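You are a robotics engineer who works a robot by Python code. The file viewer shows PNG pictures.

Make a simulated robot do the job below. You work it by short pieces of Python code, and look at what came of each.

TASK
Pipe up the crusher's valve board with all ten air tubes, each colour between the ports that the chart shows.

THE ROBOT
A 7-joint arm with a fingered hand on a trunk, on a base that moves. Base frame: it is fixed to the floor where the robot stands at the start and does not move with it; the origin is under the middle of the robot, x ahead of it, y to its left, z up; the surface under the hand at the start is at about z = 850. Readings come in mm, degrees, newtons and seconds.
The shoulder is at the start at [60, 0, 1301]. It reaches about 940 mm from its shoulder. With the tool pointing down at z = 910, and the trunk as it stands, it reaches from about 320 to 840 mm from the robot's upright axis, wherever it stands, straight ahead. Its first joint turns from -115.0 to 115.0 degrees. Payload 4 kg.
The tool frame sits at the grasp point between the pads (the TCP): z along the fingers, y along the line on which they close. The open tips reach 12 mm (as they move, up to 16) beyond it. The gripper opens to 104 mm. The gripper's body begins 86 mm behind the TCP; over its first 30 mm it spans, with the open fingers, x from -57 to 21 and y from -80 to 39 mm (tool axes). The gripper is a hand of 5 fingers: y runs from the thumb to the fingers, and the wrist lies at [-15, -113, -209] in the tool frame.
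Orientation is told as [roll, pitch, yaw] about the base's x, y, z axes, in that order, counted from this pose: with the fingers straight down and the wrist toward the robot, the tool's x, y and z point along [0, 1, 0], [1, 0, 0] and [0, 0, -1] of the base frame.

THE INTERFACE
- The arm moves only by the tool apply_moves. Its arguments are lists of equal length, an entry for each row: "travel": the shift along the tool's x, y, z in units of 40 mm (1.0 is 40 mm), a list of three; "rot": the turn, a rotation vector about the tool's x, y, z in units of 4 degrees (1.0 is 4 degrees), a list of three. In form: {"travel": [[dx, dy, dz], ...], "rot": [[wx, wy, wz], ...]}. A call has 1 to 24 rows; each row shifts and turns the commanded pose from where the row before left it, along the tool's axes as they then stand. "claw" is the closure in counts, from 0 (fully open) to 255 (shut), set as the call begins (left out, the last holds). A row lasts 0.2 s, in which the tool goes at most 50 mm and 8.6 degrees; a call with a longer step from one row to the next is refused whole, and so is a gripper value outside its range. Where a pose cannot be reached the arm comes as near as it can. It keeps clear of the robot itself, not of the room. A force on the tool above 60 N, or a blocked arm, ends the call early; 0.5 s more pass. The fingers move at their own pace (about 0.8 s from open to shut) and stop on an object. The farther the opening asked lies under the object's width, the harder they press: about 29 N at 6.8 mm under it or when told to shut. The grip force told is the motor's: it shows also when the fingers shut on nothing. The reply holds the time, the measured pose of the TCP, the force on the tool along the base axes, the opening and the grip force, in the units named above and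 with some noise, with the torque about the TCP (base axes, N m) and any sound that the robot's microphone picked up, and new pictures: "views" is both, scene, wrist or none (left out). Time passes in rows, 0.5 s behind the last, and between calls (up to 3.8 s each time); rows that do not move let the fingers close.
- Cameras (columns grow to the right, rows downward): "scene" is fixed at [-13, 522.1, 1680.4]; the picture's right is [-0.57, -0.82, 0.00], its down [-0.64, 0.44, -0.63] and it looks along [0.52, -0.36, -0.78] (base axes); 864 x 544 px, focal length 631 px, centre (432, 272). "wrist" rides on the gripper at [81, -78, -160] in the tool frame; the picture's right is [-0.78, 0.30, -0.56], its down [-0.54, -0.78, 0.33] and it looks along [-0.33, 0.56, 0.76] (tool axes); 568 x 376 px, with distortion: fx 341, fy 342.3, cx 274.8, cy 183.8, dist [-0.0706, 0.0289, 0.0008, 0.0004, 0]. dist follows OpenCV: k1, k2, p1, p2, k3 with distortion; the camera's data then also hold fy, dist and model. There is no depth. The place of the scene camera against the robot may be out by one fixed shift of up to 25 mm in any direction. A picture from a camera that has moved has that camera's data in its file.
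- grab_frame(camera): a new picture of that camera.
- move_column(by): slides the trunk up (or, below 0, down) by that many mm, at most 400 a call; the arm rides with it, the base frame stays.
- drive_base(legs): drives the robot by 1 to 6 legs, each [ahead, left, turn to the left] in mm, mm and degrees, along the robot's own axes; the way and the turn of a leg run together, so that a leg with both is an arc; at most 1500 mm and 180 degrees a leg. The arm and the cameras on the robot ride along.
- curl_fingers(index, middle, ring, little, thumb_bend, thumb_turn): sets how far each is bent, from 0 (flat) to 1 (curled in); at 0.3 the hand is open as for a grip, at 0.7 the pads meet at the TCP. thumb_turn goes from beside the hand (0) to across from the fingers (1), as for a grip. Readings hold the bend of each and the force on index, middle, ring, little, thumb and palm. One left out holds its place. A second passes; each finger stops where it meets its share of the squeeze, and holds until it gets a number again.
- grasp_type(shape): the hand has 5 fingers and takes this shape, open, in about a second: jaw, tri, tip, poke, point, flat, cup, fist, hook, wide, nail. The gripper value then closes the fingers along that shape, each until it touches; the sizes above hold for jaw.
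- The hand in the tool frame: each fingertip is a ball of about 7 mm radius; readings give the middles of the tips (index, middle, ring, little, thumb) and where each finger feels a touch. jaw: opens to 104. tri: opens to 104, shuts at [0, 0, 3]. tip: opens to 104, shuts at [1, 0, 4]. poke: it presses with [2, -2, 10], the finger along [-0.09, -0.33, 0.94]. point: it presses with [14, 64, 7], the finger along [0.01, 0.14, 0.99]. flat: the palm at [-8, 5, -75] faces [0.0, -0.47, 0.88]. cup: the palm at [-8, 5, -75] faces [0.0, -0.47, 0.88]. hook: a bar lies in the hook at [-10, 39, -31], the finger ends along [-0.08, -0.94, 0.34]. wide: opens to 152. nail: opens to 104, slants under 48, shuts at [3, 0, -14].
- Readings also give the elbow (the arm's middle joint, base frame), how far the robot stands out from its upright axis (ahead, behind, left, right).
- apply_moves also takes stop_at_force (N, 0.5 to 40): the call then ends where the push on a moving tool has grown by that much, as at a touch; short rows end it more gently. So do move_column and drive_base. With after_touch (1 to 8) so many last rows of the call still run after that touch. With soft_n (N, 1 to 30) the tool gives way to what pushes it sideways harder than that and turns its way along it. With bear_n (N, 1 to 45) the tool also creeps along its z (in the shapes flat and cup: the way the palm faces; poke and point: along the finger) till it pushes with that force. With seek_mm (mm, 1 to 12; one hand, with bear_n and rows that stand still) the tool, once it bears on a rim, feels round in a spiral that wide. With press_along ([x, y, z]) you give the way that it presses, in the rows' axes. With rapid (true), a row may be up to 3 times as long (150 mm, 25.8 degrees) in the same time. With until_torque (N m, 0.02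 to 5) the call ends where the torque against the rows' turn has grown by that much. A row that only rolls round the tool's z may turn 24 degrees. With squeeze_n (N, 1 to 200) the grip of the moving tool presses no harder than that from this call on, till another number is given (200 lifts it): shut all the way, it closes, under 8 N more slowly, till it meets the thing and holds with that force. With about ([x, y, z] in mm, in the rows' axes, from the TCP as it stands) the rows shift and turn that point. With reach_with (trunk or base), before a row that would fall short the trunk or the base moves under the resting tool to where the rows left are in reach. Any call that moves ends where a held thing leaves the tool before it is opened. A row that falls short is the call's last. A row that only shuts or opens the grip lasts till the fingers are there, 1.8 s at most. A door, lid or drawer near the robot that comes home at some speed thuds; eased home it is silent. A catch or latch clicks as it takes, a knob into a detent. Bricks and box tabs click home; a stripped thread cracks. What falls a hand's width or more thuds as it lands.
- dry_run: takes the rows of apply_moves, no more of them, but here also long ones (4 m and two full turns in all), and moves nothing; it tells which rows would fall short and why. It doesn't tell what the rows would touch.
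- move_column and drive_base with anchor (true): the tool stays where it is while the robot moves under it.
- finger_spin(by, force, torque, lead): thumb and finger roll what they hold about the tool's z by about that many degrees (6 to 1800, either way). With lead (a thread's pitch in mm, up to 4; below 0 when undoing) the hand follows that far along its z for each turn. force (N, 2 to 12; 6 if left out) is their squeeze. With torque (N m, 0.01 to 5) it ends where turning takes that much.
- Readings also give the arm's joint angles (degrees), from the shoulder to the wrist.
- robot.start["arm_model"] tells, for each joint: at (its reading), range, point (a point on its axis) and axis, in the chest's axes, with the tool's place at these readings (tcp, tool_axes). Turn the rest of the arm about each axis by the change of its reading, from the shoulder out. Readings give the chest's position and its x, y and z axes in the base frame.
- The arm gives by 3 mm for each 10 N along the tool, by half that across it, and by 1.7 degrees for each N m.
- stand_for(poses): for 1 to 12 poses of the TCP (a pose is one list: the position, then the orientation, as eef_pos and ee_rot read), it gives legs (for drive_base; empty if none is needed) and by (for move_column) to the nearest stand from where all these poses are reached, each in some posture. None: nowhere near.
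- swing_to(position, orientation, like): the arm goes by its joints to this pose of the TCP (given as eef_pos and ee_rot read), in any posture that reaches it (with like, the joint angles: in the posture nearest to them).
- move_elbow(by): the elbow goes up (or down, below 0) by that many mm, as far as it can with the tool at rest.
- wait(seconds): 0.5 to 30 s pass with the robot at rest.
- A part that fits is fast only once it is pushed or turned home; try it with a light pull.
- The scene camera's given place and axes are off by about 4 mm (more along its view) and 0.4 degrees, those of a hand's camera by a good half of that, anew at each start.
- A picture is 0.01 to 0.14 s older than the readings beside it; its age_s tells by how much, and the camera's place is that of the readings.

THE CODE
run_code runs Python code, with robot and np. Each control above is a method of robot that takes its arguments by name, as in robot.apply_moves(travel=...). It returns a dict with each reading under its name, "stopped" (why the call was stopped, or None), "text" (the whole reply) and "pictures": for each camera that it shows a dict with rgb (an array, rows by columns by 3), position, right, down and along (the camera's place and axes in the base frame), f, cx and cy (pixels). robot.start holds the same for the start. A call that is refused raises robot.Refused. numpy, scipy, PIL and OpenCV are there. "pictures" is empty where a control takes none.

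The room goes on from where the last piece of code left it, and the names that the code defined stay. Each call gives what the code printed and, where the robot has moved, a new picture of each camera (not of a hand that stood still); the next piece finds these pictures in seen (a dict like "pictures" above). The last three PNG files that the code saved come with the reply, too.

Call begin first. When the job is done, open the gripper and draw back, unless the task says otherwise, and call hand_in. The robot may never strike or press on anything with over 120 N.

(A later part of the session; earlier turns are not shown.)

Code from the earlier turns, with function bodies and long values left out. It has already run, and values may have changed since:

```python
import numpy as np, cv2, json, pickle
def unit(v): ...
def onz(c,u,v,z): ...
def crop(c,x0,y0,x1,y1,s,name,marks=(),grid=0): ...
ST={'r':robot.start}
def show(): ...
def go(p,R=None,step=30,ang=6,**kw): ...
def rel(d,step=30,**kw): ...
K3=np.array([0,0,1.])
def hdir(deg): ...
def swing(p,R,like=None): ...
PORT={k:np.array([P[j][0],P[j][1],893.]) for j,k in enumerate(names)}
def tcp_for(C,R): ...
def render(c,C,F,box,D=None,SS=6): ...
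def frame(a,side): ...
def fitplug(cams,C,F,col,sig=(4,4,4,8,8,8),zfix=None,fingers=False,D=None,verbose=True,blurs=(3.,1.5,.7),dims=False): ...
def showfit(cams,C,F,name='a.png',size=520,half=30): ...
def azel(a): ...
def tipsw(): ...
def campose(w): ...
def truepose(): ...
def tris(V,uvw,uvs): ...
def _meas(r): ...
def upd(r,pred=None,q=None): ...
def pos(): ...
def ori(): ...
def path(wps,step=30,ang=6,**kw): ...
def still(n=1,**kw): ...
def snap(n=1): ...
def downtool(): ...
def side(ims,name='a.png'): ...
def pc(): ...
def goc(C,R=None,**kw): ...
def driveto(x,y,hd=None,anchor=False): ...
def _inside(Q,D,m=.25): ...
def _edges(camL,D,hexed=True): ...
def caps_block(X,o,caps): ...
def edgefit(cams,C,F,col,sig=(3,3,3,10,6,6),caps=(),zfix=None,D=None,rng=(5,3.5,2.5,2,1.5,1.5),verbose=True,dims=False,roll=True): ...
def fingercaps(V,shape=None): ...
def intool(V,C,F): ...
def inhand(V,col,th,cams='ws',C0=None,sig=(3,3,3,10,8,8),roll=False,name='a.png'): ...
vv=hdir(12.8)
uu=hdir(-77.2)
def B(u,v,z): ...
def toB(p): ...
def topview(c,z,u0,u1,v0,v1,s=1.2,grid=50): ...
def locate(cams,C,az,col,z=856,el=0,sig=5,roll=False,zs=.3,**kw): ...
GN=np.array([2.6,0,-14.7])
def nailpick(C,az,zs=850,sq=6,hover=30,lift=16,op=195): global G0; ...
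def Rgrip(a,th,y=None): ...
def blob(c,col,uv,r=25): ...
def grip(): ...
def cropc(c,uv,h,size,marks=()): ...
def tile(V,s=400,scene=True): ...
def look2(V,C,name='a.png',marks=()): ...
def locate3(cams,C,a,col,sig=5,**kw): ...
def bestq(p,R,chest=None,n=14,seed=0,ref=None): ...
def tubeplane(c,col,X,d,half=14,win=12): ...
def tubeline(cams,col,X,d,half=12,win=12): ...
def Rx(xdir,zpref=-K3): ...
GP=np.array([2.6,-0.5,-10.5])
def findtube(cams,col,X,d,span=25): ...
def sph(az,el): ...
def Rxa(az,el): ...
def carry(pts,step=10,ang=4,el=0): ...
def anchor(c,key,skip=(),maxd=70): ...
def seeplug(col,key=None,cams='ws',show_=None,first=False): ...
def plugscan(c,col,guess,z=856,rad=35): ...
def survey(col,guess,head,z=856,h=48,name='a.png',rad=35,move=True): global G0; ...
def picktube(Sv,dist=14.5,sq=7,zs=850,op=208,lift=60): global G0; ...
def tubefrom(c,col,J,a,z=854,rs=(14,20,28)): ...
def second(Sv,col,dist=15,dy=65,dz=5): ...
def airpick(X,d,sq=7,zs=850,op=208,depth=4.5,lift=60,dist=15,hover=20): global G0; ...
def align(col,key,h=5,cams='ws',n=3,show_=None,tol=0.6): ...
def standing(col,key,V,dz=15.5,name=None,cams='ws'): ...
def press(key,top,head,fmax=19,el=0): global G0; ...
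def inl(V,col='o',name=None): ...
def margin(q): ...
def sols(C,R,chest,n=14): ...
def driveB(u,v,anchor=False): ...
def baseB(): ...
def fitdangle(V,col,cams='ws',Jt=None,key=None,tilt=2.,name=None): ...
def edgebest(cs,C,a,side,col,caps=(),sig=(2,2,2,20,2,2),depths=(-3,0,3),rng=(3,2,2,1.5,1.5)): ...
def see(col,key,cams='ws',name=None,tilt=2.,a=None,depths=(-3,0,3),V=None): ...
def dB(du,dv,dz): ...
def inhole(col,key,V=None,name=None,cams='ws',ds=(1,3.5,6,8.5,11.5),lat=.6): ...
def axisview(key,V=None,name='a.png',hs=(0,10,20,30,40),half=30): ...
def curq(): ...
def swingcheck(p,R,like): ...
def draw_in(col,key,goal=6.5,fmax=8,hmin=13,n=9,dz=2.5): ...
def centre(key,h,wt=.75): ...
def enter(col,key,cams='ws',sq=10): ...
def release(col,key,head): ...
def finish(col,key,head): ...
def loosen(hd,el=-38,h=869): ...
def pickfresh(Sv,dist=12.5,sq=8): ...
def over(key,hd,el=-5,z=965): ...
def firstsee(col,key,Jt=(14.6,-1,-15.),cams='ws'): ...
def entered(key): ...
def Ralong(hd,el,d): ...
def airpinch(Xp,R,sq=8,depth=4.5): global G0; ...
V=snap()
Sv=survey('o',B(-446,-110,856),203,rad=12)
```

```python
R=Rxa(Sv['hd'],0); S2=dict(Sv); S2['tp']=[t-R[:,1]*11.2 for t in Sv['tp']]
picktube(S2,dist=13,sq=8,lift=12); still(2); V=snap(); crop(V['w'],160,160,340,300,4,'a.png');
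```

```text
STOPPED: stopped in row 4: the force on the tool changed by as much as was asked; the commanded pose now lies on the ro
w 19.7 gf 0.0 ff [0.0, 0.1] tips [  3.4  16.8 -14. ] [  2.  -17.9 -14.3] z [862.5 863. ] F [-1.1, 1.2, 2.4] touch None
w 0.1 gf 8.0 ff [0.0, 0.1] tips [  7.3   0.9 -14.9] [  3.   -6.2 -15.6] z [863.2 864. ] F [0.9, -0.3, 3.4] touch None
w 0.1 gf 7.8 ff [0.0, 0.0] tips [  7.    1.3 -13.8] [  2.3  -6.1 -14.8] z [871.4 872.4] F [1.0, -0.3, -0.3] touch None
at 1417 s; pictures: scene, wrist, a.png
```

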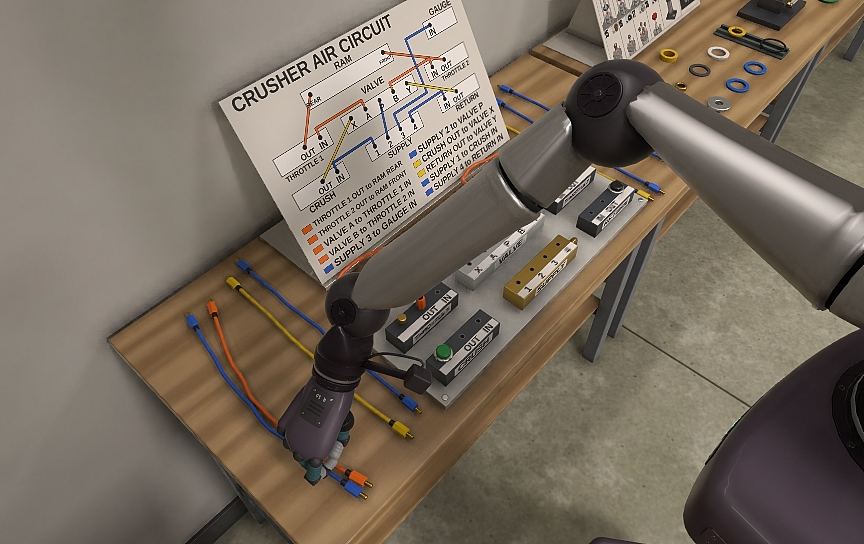

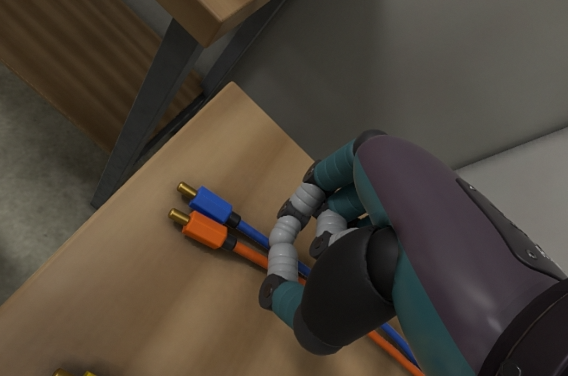

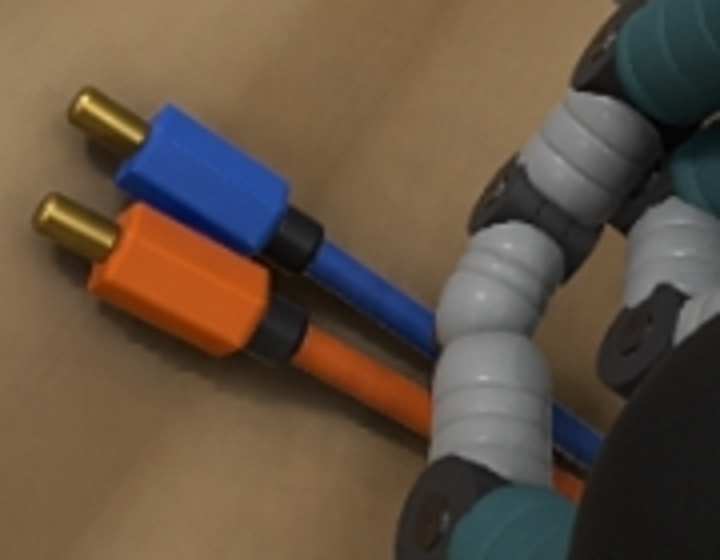

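```python
rel([0,0,25],step=10); still(2,claw=205,squeeze_n=200); Sv=survey('o',B(-434,-110,856),203,rad=14)
C=Sv['C']; az=azel(Sv['F'][:,0])[0]
still(5,claw=255,squeeze_n=8); t=np.array(ST['r']['fingertips']); G0=(t[0]+t[4])/2; print(G0)
R=Rxa(az-90,0); goc(C+[0,0,45],R,step=15,ang=7); goc(C+[0,0,18],R,step=8); show()
r=go(tcp_for(C+[0,0,10],R),R,step=1,stop_at_force=2); print(toB(pc()),r['contact_force'])
r=rel(uu*45+vv*5,step=4,bear_n=2,press_along=downtool()); print(toB(pc()),r['contact_force']); rel([0,0,40],step=10); V=snap()
```

```text
score 91 plug [-432.15 -109.73  856.03] az [206.   -0.5] joint [-436.39  -91.72  856.2 ] tube heading 206 fold 0
[  3.65  -2.35 -14.7 ]
t 1430.0 p [311.5, 406.7, 860.1] rpy [0.1, 0.1, 26.2] F [-0.2, -0.1, 0.0] T [0.03, -0.05, 0.03] w 0.0 gf 8.4 ff [0.1, 0.0, 0.0, 0.0, 0.0, 0.0] q [-22.1, 78.3, 24.1, 98.5, 31.5, -39.7, -38.6]
STOPPED: stopped in row 9: the force on the tool changed by as much as was asked; the commanded pose now lies on the ro
[-433.25 -108.93  868.89] [0.2, -0.4, 0.2]
[-388.07 -105.39  864.41] [-0.3, -0.1, 1.1]
at 1437 s; pictures: scene, wrist, a.png
```

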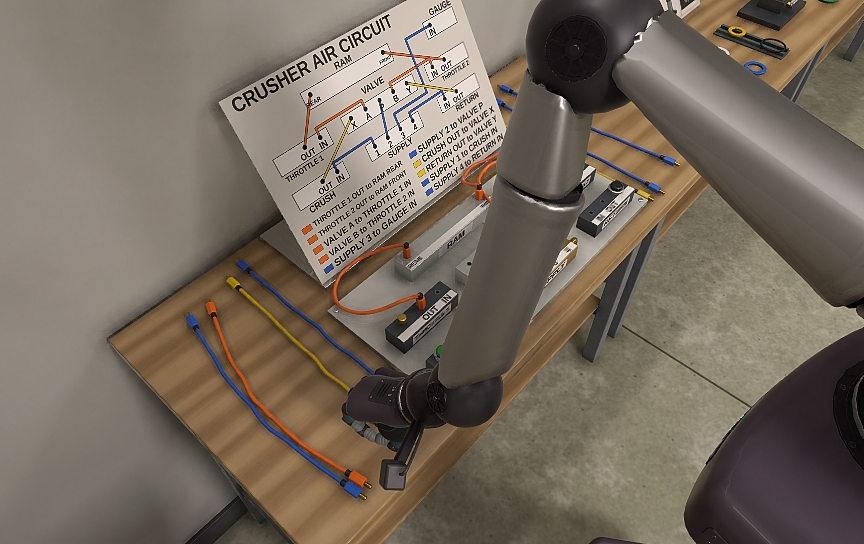

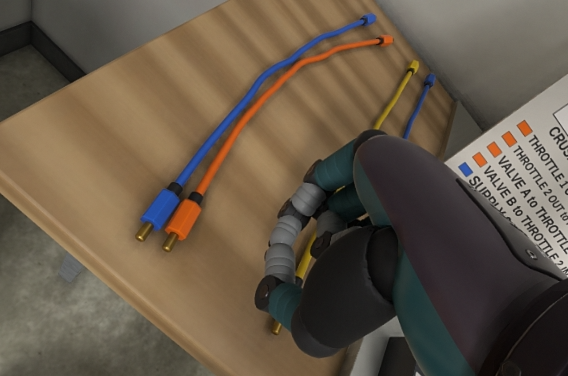

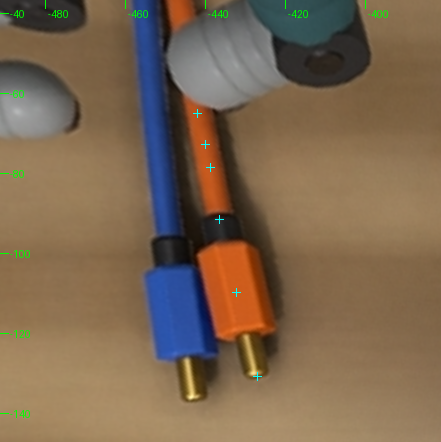

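```python
goc(C+[0,0,45]-uu*1,R,step=15); goc(C+[0,0,17]-uu*1,R,step=8)
r=go(tcp_for(C+[0,0,9]-uu*1,R),R,step=1,stop_at_force=3); r=still(6,bear_n=3,press_along=downtool()); print(toB(pc()),r['contact_force']); grip()
r=rel(uu*42+vv*5,step=2.5); print(toB(pc()),r['contact_force']); grip(); rel([0,0,40],step=10); V=snap()
```

```text
STOPPED: stopped in row 7: the force on the tool changed by as much as was asked; the commanded pose now lies on the ro
[-433.22 -109.15  868.6 ] [0.1, 1.2, 2.3]
w 0.0 gf 7.7 ff [0.1, 0.0] tips [  3.7   2.5 -14.5] [  3.2  -7.5 -15.9] z [868.4 869.8] F [0.1, 1.2, 2.3] touch None
[-390.64 -103.81  867.73] [0.3, 0.2, -0.6]
w 0.0 gf 8.6 ff [0.0, 0.0] tips [  4.7   3.2 -14. ] [  3.2  -7.5 -15.9] z [867.1 868.9] F [0.3, 0.2, -0.6] touch None
at 1448 s; pictures: scene, wrist
```

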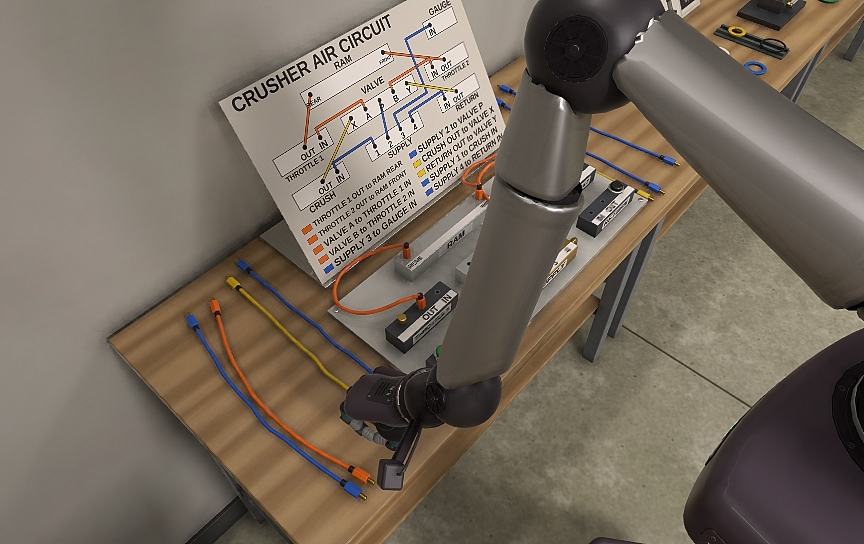

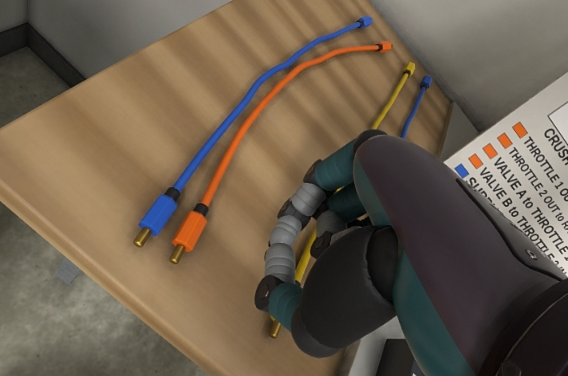

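```python
pb=onz(V['w'],182,181,854.5); po=onz(V['w'],206,200,854.5); print(toB(pb),toB(po))
Xb,db=tubeline([V['w'],V['s']],'b',pb,hdir(200),half=8,win=7); Xo,do=tubeline([V['w'],V['s']],'o',po,hdir(205),half=8,win=7)
topview(V['w'],854.5,-480,-380,-150,-40,6,20).save('a.png')
```

```text
[-450.94  -87.02  854.5 ] [-431.18  -84.95  854.5 ]
tube at [-451.44  -86.94  857.27] az/el [200.6   5. ] n [9, 9] res [-0.    0.01] sv [1.41 0.11]
tube at [-432.14  -85.25  857.37] az/el [206.8  -3.9] n [7, 8] res [-0.   -0.02] sv [1.41 0.04]
at 1448 s; pictures: a.png
```

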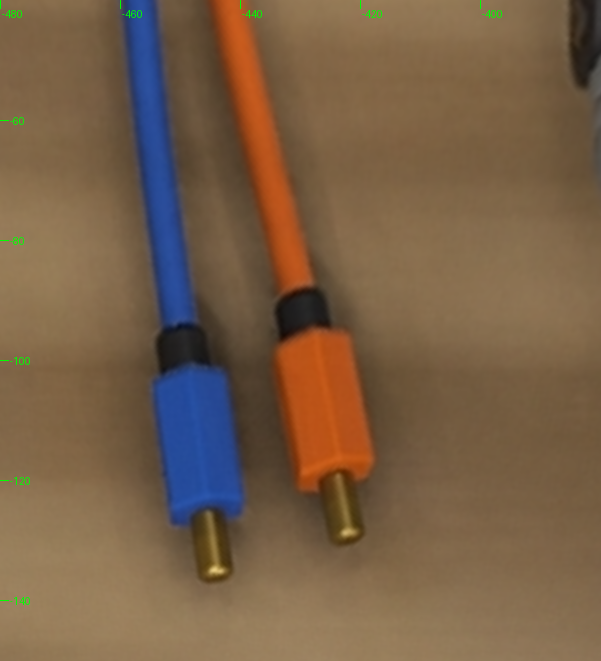

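```python
G0=GN.copy(); still(3,claw=200,squeeze_n=200); R=Rxa(203,0); Cg=B(-441.6,-81,0)
rel([0,0,60],step=20)
pT=tcp_for(Cg+[0,0,960]-R[:,1]*19,R); q1=swingcheck(pT,R,[0,88,48,70,-24,34,-85]); swing(pT,R,q1); show()
t=np.array(ST['r']['fingertips']); G0=t[0].copy(); print(t[0],t[4])
goc(Cg+[0,0,872],R,step=15); r=go(tcp_for(Cg+[0,0,857.5],R),R,step=1.5,stop_at_force=2.5); print(toB(pc())); grip()
rel(-R[:,1]*30,step=3); grip(); rel([0,0,30],step=10); Sv=survey('o',B(-402,-105,856),205,rad=25)
```

```text
q1 [  4.  82.  50.  79. -23.  36. -83.] err 0.0 min [-475. -107.  959.  115.    0.] max [-387.  -78.  967.  203.    8.]
t 1452.4 p [342.1, 406.1, 944.6] rpy [-0.1, 0.2, 113.1] F [-0.9, 0.1, -0.1] T [0.01, 0.01, 0.0] w 21.8 gf 0.1 ff [0.0, 0.0, 0.0, 0.0, 0.1, 0.0] q [3.9, 81.4, 49.2, 79.4, -22.0, 35.5, -83.2]
[  2.1  19.2 -13.1] [  2.8 -19.2 -15.2]
[-441.85  -80.72  858.43]
w 21.7 gf 0.1 ff [0.1, 0.1] tips [  3.3  19.2 -14.4] [  2.8 -19.2 -15.2] z [859.7 860.5] F [0.9, -0.2, 1.3] touch None
w 22.0 gf 0.1 ff [0.1, 0.0] tips [  2.   17.3 -14.2] [  2.8 -19.2 -15.2] z [859.8 860.7] F [-0.1, 1.1, 2.7] touch None
score 88 plug [-393.9  -105.41  856.03] az [210.8  -0.3] joint [-399.63  -87.82  856.12] tube heading 212 fold -1
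at 1461 s; pictures: scene, wrist, a.png
```

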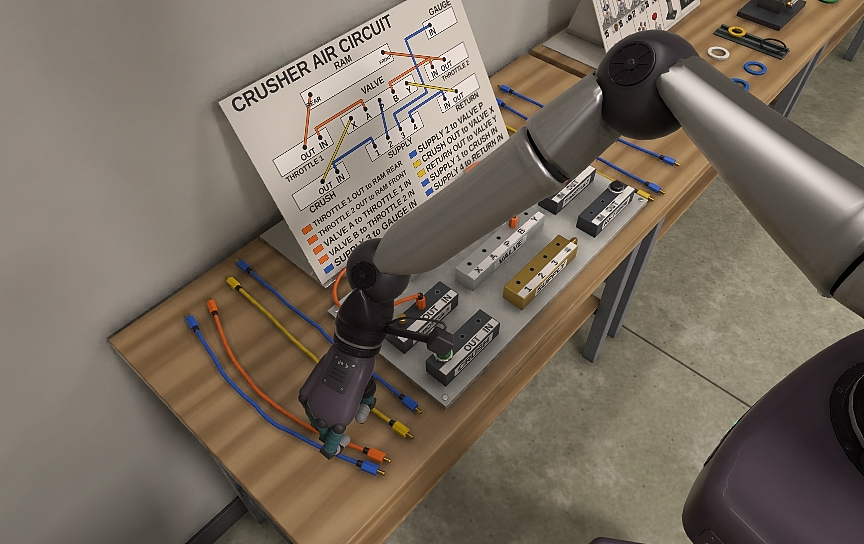

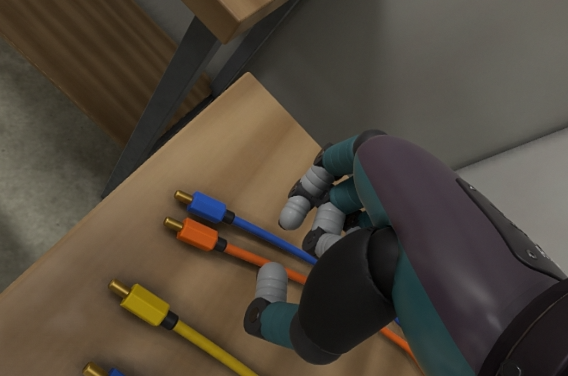

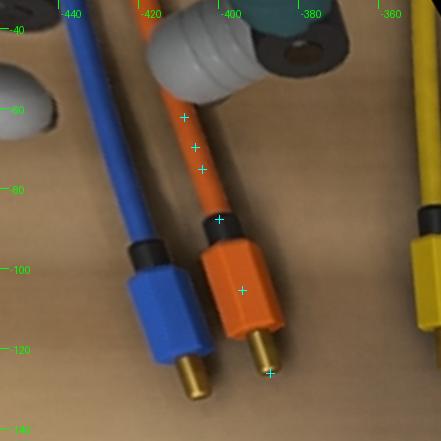

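```python
R=Rxa(Sv['hd'],0); tp=Sv['tp']; X=tp[0]+unit(tp[2]-tp[0])*(13-14); still(3,claw=205); t=np.array(ST['r']['fingertips']); G0=t[0].copy()
Cg=X+R[:,1]*9.8; Cg[2]=0
goc(Cg+[0,0,872],R,step=15); r=go(tcp_for(Cg+[0,0,858],R),R,step=1.5,stop_at_force=2.5); print(toB(pc())); grip()
rel(R[:,1]*11,step=2); grip(); still(4,bear_n=3); grip(); still(9,bear_n=3,claw=255,squeeze_n=8); grip()
G0=GP.copy(); rel([0,0,22],step=6); grip(); V=snap(); crop(V['w'],160,160,340,300,4,'a.png');
```

```text
STOPPED: stopped in row 10: the force on the tool changed by as much as was asked; the commanded pose now lies on the r
[-414.98  -78.99  860.7 ]
w 21.0 gf 0.0 ff [0.0, 0.0] tips [  3.4  17.9 -14.4] [  2.8 -19.2 -15.2] z [860.7 861.5] F [-0.6, 0.3, 2.0] touch None
w 20.6 gf 0.0 ff [0.1, 0.1] tips [  2.   17.9 -13.7] [  2.8 -19.2 -15.2] z [860.3 861.8] F [-0.1, -0.9, 1.6] touch None
w 20.1 gf 0.0 ff [0.0, 0.0] tips [  3.2  17.6 -13. ] [  2.8 -19.2 -15.2] z [860.2 862.4] F [0.3, -0.7, 2.9] touch None
w 0.1 gf 8.1 ff [0.1, 0.0] tips [  7.    4.9 -13.2] [  3.9  -9.6 -14.8] z [860.  861.6] F [0.9, 0.6, 2.6] touch None
w 0.1 gf 8.0 ff [0.0, 0.0] tips [  7.    4.9 -13.2] [  3.9  -9.6 -14.8] z [880.4 882. ] F [-0.1, -0.6, 0.1] touch None
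at 1473 s; pictures: scene, wrist, a.png
```

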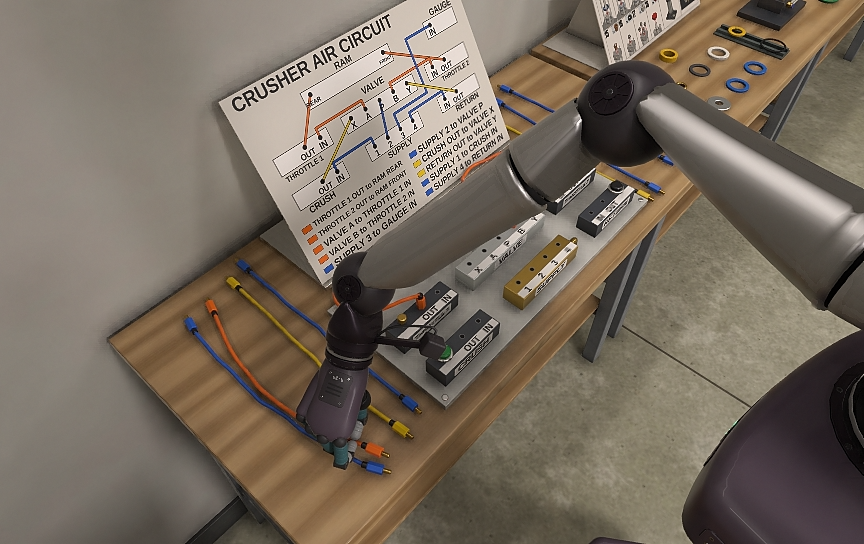

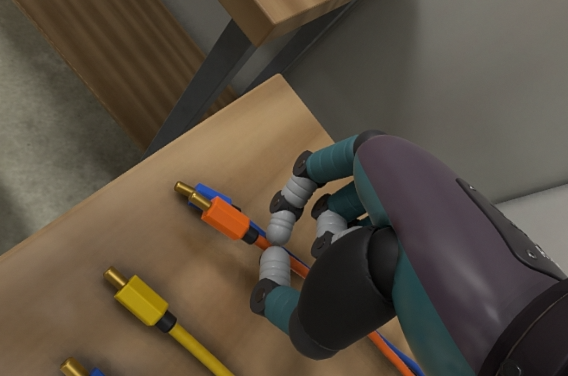

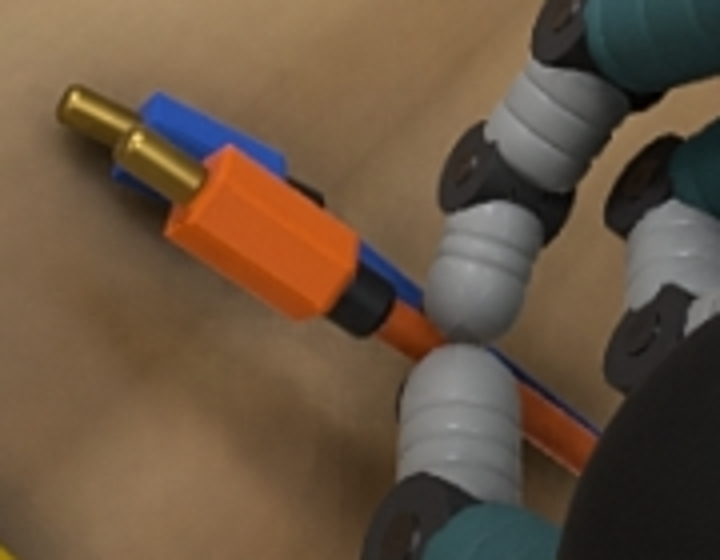

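```python
p=toB(pc()); print(p); carry([(-388,p[1],868,205,0)],step=6); rel([0,0,-12],step=2,stop_at_force=2); still(4,claw=205); rel([0,0,25],step=8); still(1,squeeze_n=200)
Sv=survey('o',B(-382,p[1]-30,856),205,rad=20); print([toB(t).round(1) for t in Sv['tp']])
```

```text
[-407.26  -74.97  877.73]
score 88 plug [-377.82 -104.99  856.02] az [207.   -0.4] joint [-382.35  -87.05  856.15] tube heading 211 fold -4
[array([-386.5,  -73.7,  854.5]), array([-388.3,  -67.9,  854.5]), array([-390.9,  -60.4,  854.5])]
at 1480 s; pictures: scene, wrist, a.png
```

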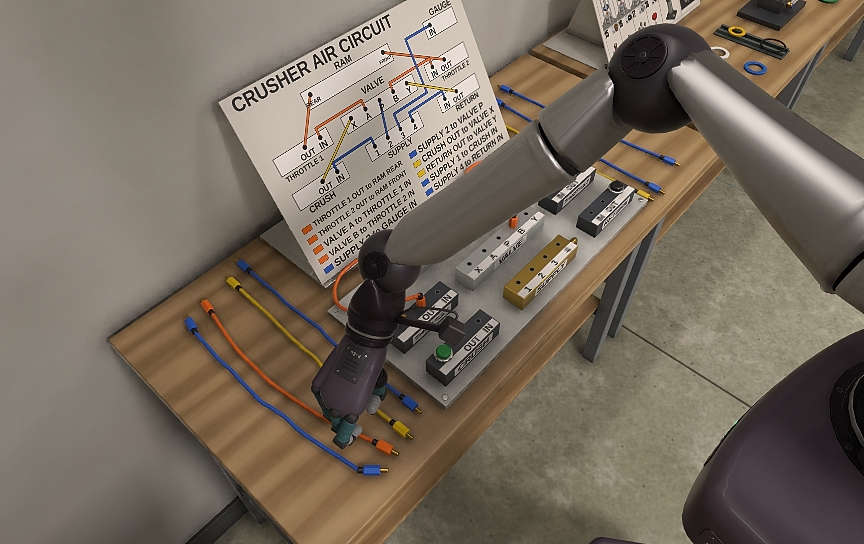

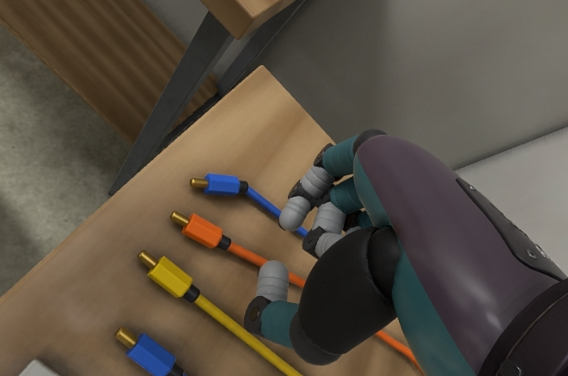

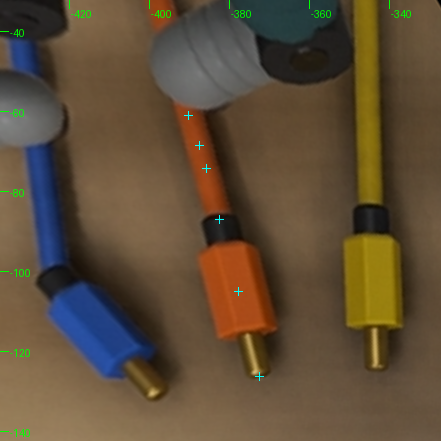

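```python
pickfresh(Sv); V=snap(); crop(V['w'],180,170,340,300,4,'a.png'); show()
```

```text
STOPPED: stopped in row 7: the force on the tool changed by as much as was asked; the commanded pose now lies on the ro
w 19.4 gf 0.1 ff [0.0, 0.1] tips [  2.6  16.7 -13.5] [  2.7 -18.1 -15.5] z [856.6 858.6] F [-0.5, -0.6, 2.9] touch None
w 0.0 gf 7.9 ff [1.9, 0.1] tips [  3.7   3.4 -14.3] [  2.8 -12.3 -15.7] z [857.2 858.6] F [1.3, -0.2, 2.7] touch [[7.2, 6.4, -6.0]]
w 0.0 gf 7.9 ff [0.0, 0.0] tips [  3.9   4.3 -13.3] [  2.8 -12.3 -15.7] z [865.3 867.7] F [-0.8, -0.3, -0.3] touch None
w 0.0 gf 8.1 ff [0.0, 0.0] tips [  3.9   4.3 -13.3] [  2.8 -12.3 -15.7] z [870.5 873.1] F [0.1, -0.1, 0.3] touch None
w 0.0 gf 8.2 ff [0.0, 0.1] tips [  3.9   4.3 -13.3] [  2.8 -12.3 -15.7] z [915.6 918.2] F [-0.7, -0.1, -1.0] touch None
t 1498.3 p [360.1, 375.1, 907.8] rpy [-37.6, 0.1, 120.8] F [0.3, -0.5, 0.1] T [-0.01, 0.04, 0.0] w 0.0 gf 7.9 ff [0.0, 0.0, 0.0, 0.1, 0.0, 0.1] q [21.9, 92.7, 51.0, 96.9, -38.8, 2.0, -113.6]
at 1498 s; pictures: scene, wrist, a.png
```

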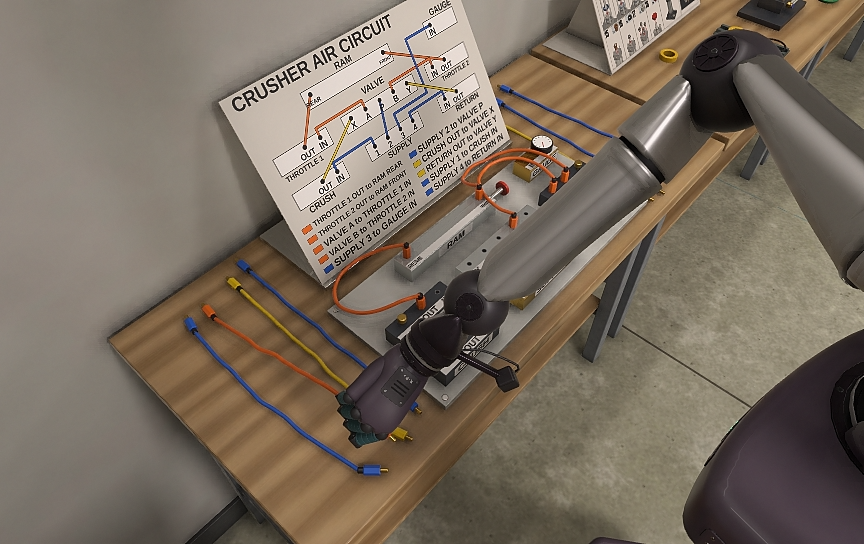

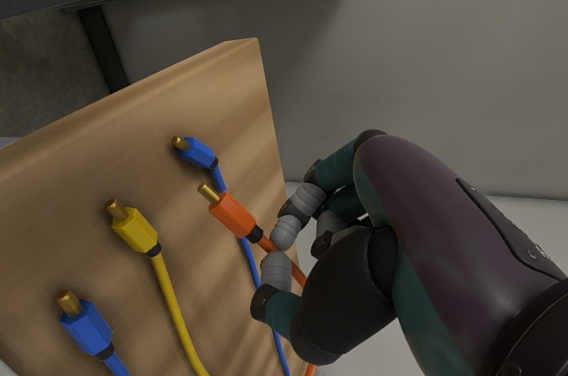

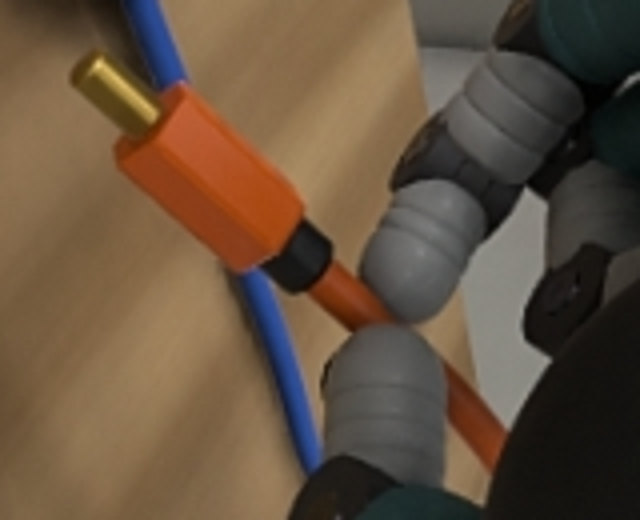

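```python
still(3,claw=255,squeeze_n=12); loosen(205,el=-46,h=863); grip(); V=snap(); crop(V['w'],180,170,340,300,4,'a.png');
```

```text
w 0.0 gf 12.0 ff [0.0, 0.0] tips [  5.1   2.9 -12.6] [  2.5 -11.6 -15.3] z [862.6 866.3] F [0.2, 0.4, 1.3] touch None
w 0.0 gf 11.7 ff [0.1, 0.0] tips [  5.1   2.9 -12.6] [  2.5 -11.6 -15.3] z [907.4 911.1] F [-0.6, 0.5, 0.1] touch None
at 1507 s; pictures: scene, wrist, a.png
```

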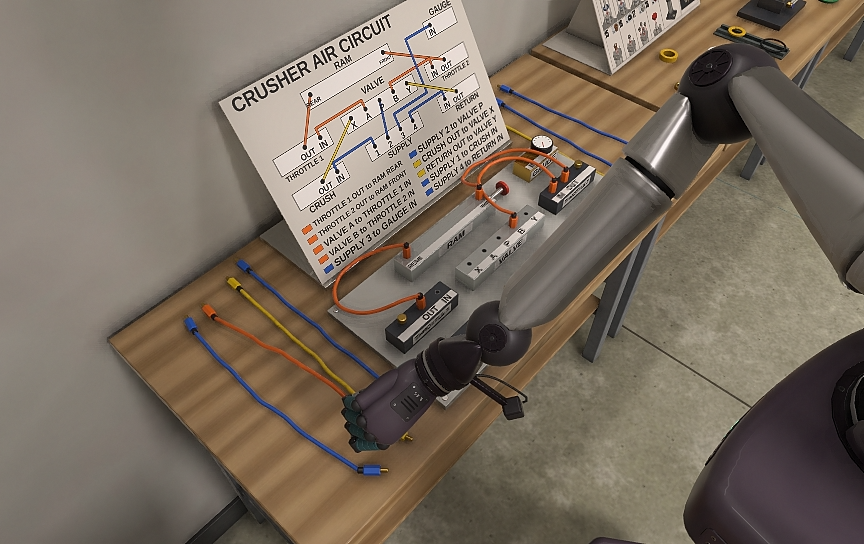

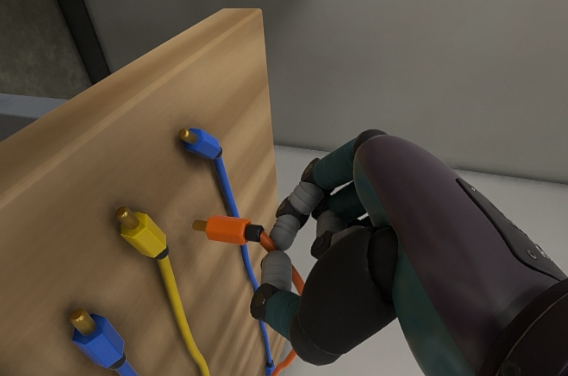

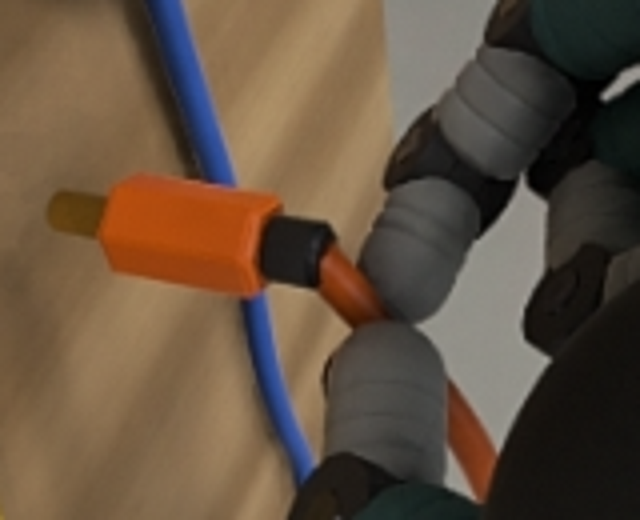

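```python
still(2,claw=255,squeeze_n=10); G0=GP.copy()
carry([(-392,-100,1000,200,-20),(-395,-150,1120,195,-10),(-395,-190,1230,195,-10)],step=14); still(2); grip(); show()
driveB(-200,-650); driveB(-80,-650); print(toB(pc()))
carry([(-220,-280,1170,175,-10),(-170,-275,1080,152,-5)],step=14); still(3); V=snap(); grip(); show()
```

```text
w 0.0 gf 9.8 ff [0.1, 0.0] tips [  4.4   3.4 -13.6] [  2.5 -11.6 -15.3] z [1233.8 1235.8] F [0.7, -0.2, -0.2] touch None
t 1516.6 p [241.8, 357.2, 1222.4] rpy [-9.7, 0.0, 105.1] F [0.7, -0.2, -0.2] T [0.02, 0.02, -0.02] w 0.0 gf 9.8 ff [0.1, 0.1, 0.0, 0.1, 0.0, 0.1] q [29.2, 30.5, 70.2, 116.3, 6.8, 31.2, -80.5]
base [-163.1   63.1    0.3] chest [-164.0, 63.7, 1315.9]
base [-139.4  -55.5    0.4] chest [-141.2, -54.0, 1315.9]
[-273.69 -239.26 1231.91]
w 0.0 gf 10.1 ff [0.1, 0.0] tips [  4.4   3.4 -13.6] [  2.5 -11.6 -15.3] z [1082.8 1084.7] F [0.1, 0.2, -0.8] touch None
t 1527.6 p [206.0, 115.9, 1069.7] rpy [-5.0, 0.3, 62.0] F [0.1, 0.2, -0.8] T [-0.01, 0.0, 0.01] w 0.0 gf 10.1 ff [0.1, 0.0, 0.0, 0.0, 0.0, 0.0] q [29.6, 42.4, 50.2, 139.0, 13.4, -16.0, -72.4]
at 1528 s; pictures: scene, wrist
```

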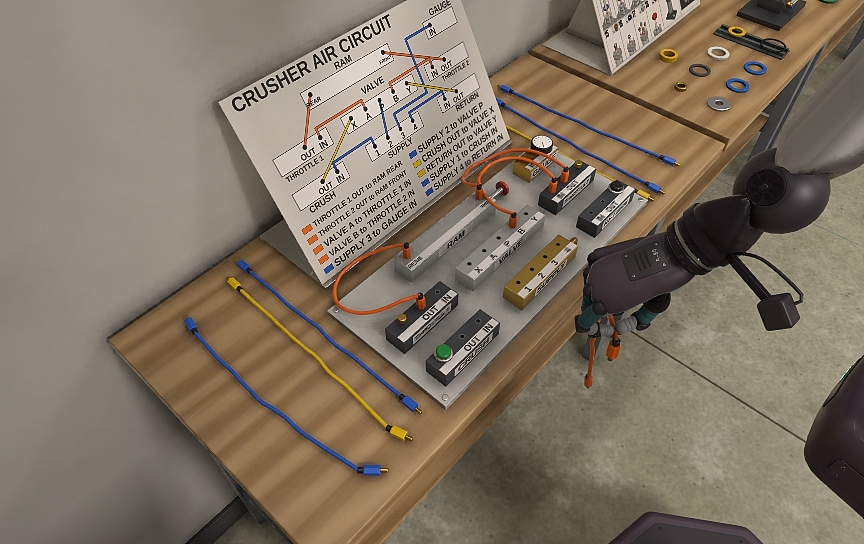

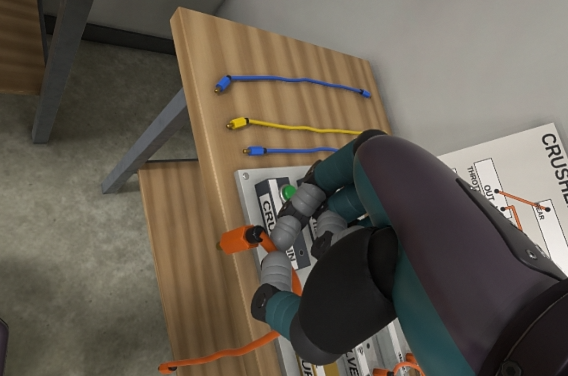

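```python
carry([(-170,-240,1010,147,-5),(-155,-100,990,142,-5),over('T1I',142)],step=9); firstsee('o','T1I',(14.6,-2,-18))
```

```text
anchor [ 0.02 -0.25  0.  ]
score 130 Jt [ 17.71  -0.45 -16.77] az/el [169.9 -83.6] tip-port(uvz) [-6.03 -8.62 37.43] joint [-4.27 -4.46 77.47]
score 127 Jt [ 18.   -0.7 -16.8] az/el [ 94. -90.] tip [-4.7 -4.8 37.2] joint [-4.3 -4.8 77.5] F [-0.1, -0.3, -0.5] anch [-0.  -0.2]
w 0.0 gf 9.9 ff [0.1, 0.0] tips [  4.4   3.4 -13.6] [  2.5 -11.6 -15.3] z [968.4 970.3] F [-0.1, -0.3, -0.5] touch None
q [4.7, 69.5, 26.7, 81.6, 18.0, 3.4, -71.8]
at 1546 s; pictures: scene, wrist, a.png
```

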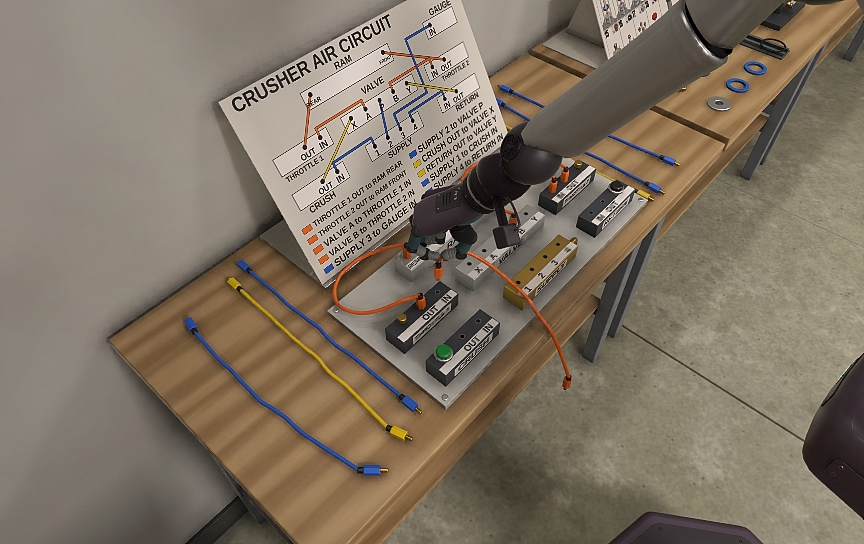

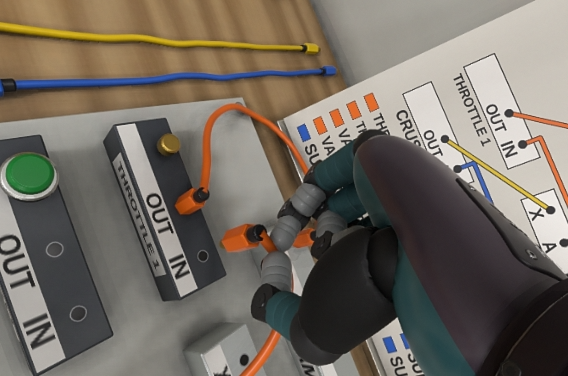

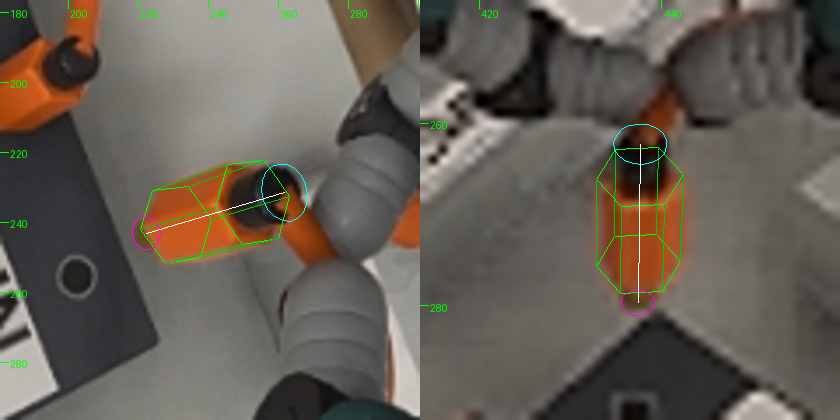

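```python
enter('o','T1I')
if entered('T1I'): draw_in('o','T1I',n=9,hmin=15,fmax=8,goal=6.2); V=axisview('T1I'); grip()
```

```text
score 129 Jt [ 18.4  -1.  -17.4] az/el [162. -88.] tip [-5.  -6.3 37.8] joint [-4.5 -5.4 78. ] F [0.4, -0.1, -0.2] anch [-0.  -0.2]
score 133 Jt [ 17.2  -1.  -16.3] az/el [166. -85.] tip [ 0.7 -0.8  3.8] joint [ 2.3  2.4 43.9] F [-0.6, 0.4, 0.6] anch [0.  0.7]
score 133 Jt [ 16.9  -0.7 -16. ] az/el [179. -86.] tip [0.8 0.5 1.9] joint [ 1.4  2.9 42.1] F [0.3, -0.1, 0.2] anch [-0.3  0.7]
score 130 Jt [ 17.3  -0.7 -16.4] az/el [183. -86.] tip [ 0.  -1.1  2.7] joint [ 0.5  1.5 42.9] F [-0.1, 0.5, 0.2] anch [-0.2  0.4]
anchor [-1.71 -0.02  0.  ]
in hole: scores [(131, np.float64(1.4)), (105, np.float64(1.7)), (63, np.float64(5.3))] tip [ 5.3  0.6 -1.2] joint [-0.8  2.1 38.6] el -81 Jt [ 17.2  -0.  -18.2] F [-0.6, 0.0, 1.7]
pinch [11.4 11.3 32.2]
at 1563 s; pictures: scene, wrist, a.png, b.png
```

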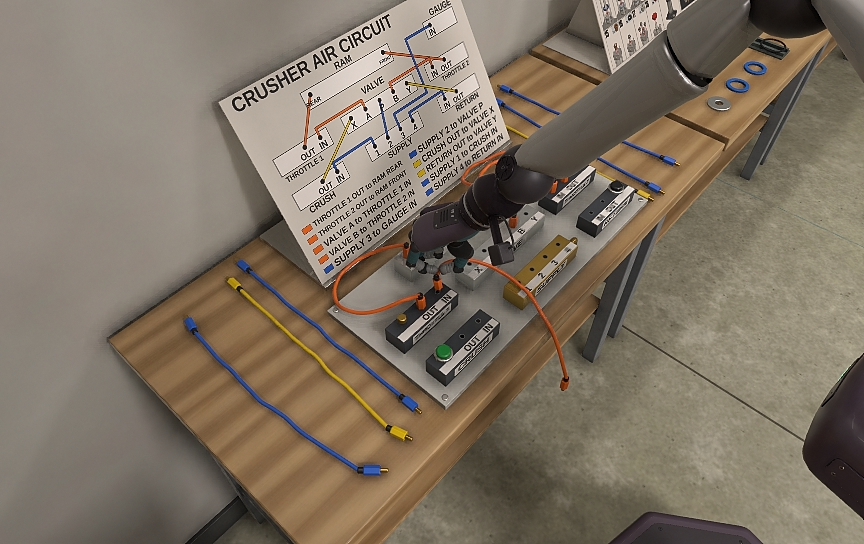

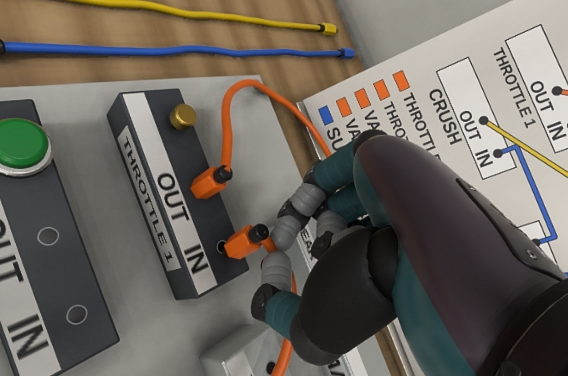

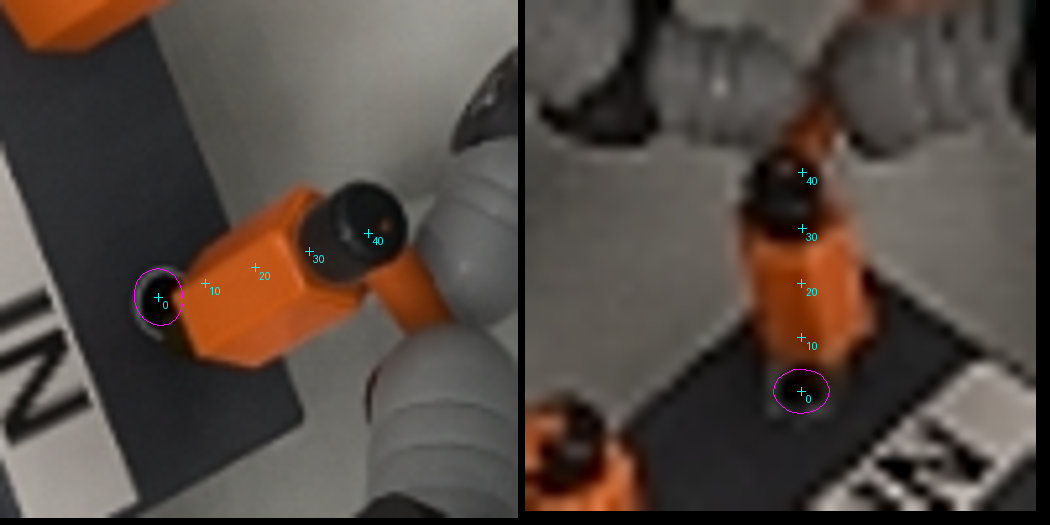

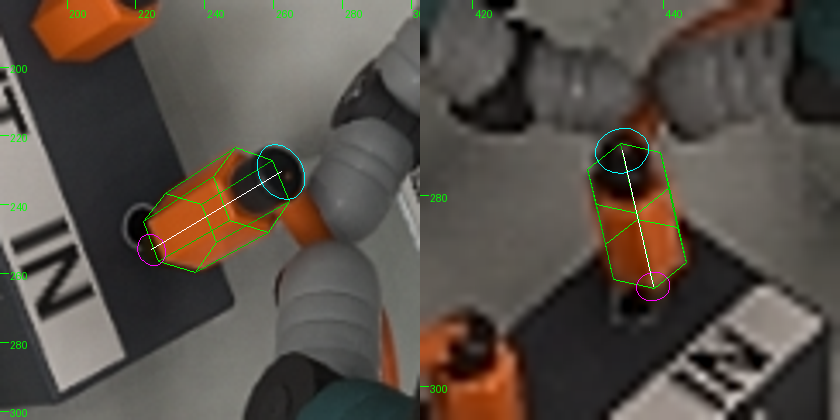

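```python
rel([0,0,12],step=2); r=upd(robot.move_elbow(by=-50)); show(); still(10)
ST['Jt']=np.array([17.3,-.7,-16.8]); ST['F']=frame(-K3,ST['F'][:,1])
for i in range(4): see('o','T1I',tilt=4,depths=(0,))
```

```text
t 1567.7 p [492.6, 150.6, 927.5] rpy [-4.9, 0.1, 51.9] F [-0.4, -0.2, -0.8] T [0.0, -0.01, -0.03] w 0.0 gf 9.5 ff [0.1, 0.0, 0.0, 0.1, 0.0, 0.0] q [15.6, 81.4, 45.4, 78.1, -83.6, 12.8, 11.9]
score 128 Jt [ 17.   -1.1 -16.4] az/el [152. -86.] tip [-2.1 -0.4  9.2] joint [-0.4  1.7 49.4] F [-0.1, 0.3, 0.2] anch [-0.4  0.9]
score 123 Jt [ 17.4  -1.3 -16.2] az/el [265. -89.] tip [0.4 1.  8.9] joint [-0.5  1.3 49.2] F [-0.6, 0.0, -0.9] anch [-0.4  0.9]
score 128 Jt [ 17.5  -1.4 -16.3] az/el [262. -89.] tip [0.1 1.  8.9] joint [-0.5  1.2 49.2] F [-0.1, 0.0, -1.0] anch [-0.5  0.9]
score 125 Jt [ 17.5  -1.4 -16.2] az/el [258. -89.] tip [0.  1.  8.9] joint [-0.6  1.2 49.2] F [0.5, -0.3, -0.7] anch [-0.4  0.9]
at 1572 s; pictures: scene, wrist
```

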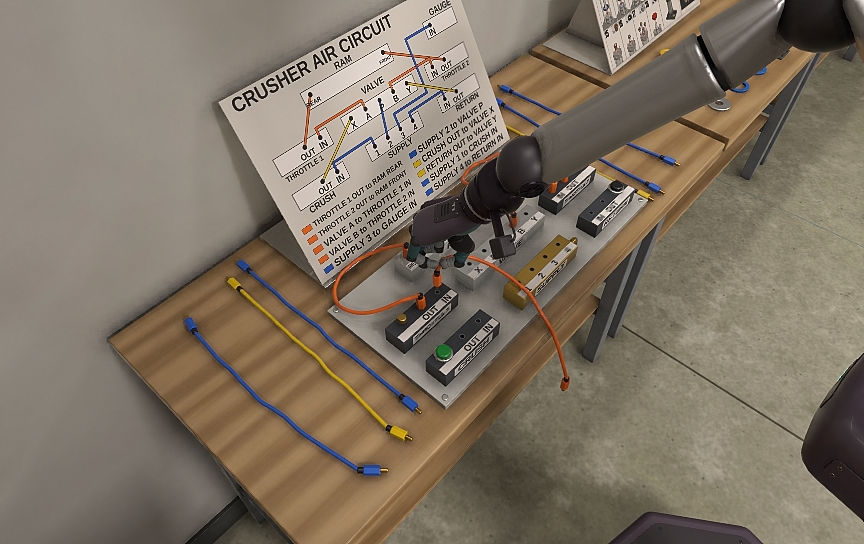

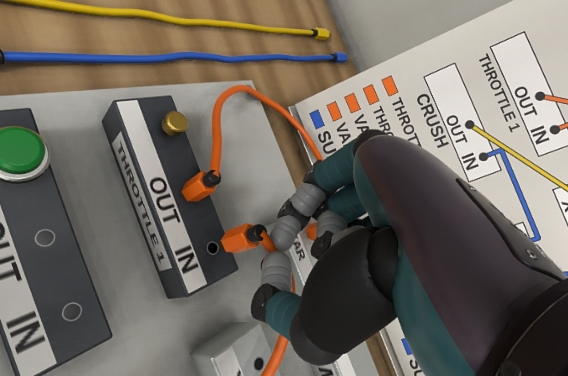

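```python
src='''
def centre(key,h,wt=.4,n=14):
    C,F=ST['C'],ST['F']; tip=C+F[:,0]*21.8; J=C-F[:,0]*18.5; aim=tip*wt+(J-[0,0,40.3])*(1-wt); e=PORT[key]+[0,0,h]-aim
    rel(e,step=2.5 if np.linalg.norm(e)>8 else .8); still(n); return e
def enter(col,key,cams='ws',sq=10,first=True):
    if first: still(3,claw=255,squeeze_n=sq); see(col,key,cams,tilt=3); centre(key,4.5)
    for i in range(3):
        see(col,key,cams,tilt=3); e=centre(key,2.5)
        if np.linalg.norm(e[:2])<1.0: break
    see(col,key,cams,tilt=3,depths=(0,))
    rel([0,0,-5.5],step=.7); still(2); V=axisview(key); inhole(col,key,V,name='b.png',ds=(1,3,5),cams=cams); print('pinch',(toB(pc())-toB(PORT[key])).round(1))
'''
open('lib23.py','w').write(src); exec(src)
enter('o','T1I',first=False)
if entered('T1I'): draw_in('o','T1I',n=9,hmin=15,fmax=8,goal=6.2); V=axisview('T1I'); grip()
```

```text
score 127 Jt [ 17.5  -1.5 -16.5] az/el [244. -89.] tip [-0.1  0.7  9.1] joint [-0.6  1.1 49.4] F [0.7, 0.2, -0.2] anch [-0.4  0.9]
score 130 Jt [ 18.   -0.8 -17.2] az/el [196. -89.] tip [-0.1 -1.4  3.7] joint [-0.1 -0.7 44. ] F [-0.1, -0.1, -1.0] anch [-1. -0.]
score 130 Jt [ 17.8  -0.1 -16. ] az/el [192. -89.] tip [-0.2  0.5  1.5] joint [-0.2  1.3 41.8] F [0.4, 0.9, 0.6] anch [-0.8 -0.3]
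score 128 Jt [ 18.   -0.1 -16. ] az/el [185. -89.] tip [-0.3 -0.1  2.2] joint [-0.2  0.6 42.5] F [0.0, 0.4, -0.6] anch [-0.6 -0.5]
anchor [-0.43 -0.2   0.  ]
in hole: scores [(136, np.float64(2.2)), (137, np.float64(2.5)), (138, np.float64(2.8))] tip [ 0.8  0.  -2.7] joint [-0.4  1.1 37.5] el -88 Jt [ 17.5   0.  -16.7] F [0.8, 0.7, 0.3]
pinch [11.8 10.4 32.6]
in hole: scores [(136, np.float64(2.9)), (138, np.float64(3.3)), (130, np.float64(3.9))] tip [ 1.2  0.6 -3.3] joint [ 1.4  0.1 37. ] el -89 Jt [ 16.2  -1.1 -18.7] F [-0.3, 0.1, 1.7]
   pinch [12.1  9.5 30. ] w 0.0
in hole: scores [(128, np.float64(4.8)), (127, np.float64(5.4)), (133, np.float64(6.1))] tip [ 0.3 -0.  -6. ] joint [-0.7 -1.2 34.2] el -88 Jt [ 17.2  -0.3 -18.4] F [-1.1, 0.7, 2.3]
   pinch [11.   9.2 27.5] w 0.0
in hole: scores [(133, np.float64(6.5)), (136, np.float64(7.0)), (135, np.float64(7.3))] tip [-0.2 -0.6 -7. ] joint [-1.3 -0.2 33.3] el -88 Jt [ 17.3  -0.5 -19.7] F [-0.2, 0.5, 4.1]
   pinch [11.4 10.  25.1] w 0.0
anchor None
w 0.0 gf 9.6 ff [0.0, 0.0] tips [  4.3   2.5 -14.3] [  2.5 -11.6 -15.3] z [921.7 922.8] F [0.1, -0.1, 4.0] touch None
at 1597 s; pictures: scene, wrist, b.png, a.png
```

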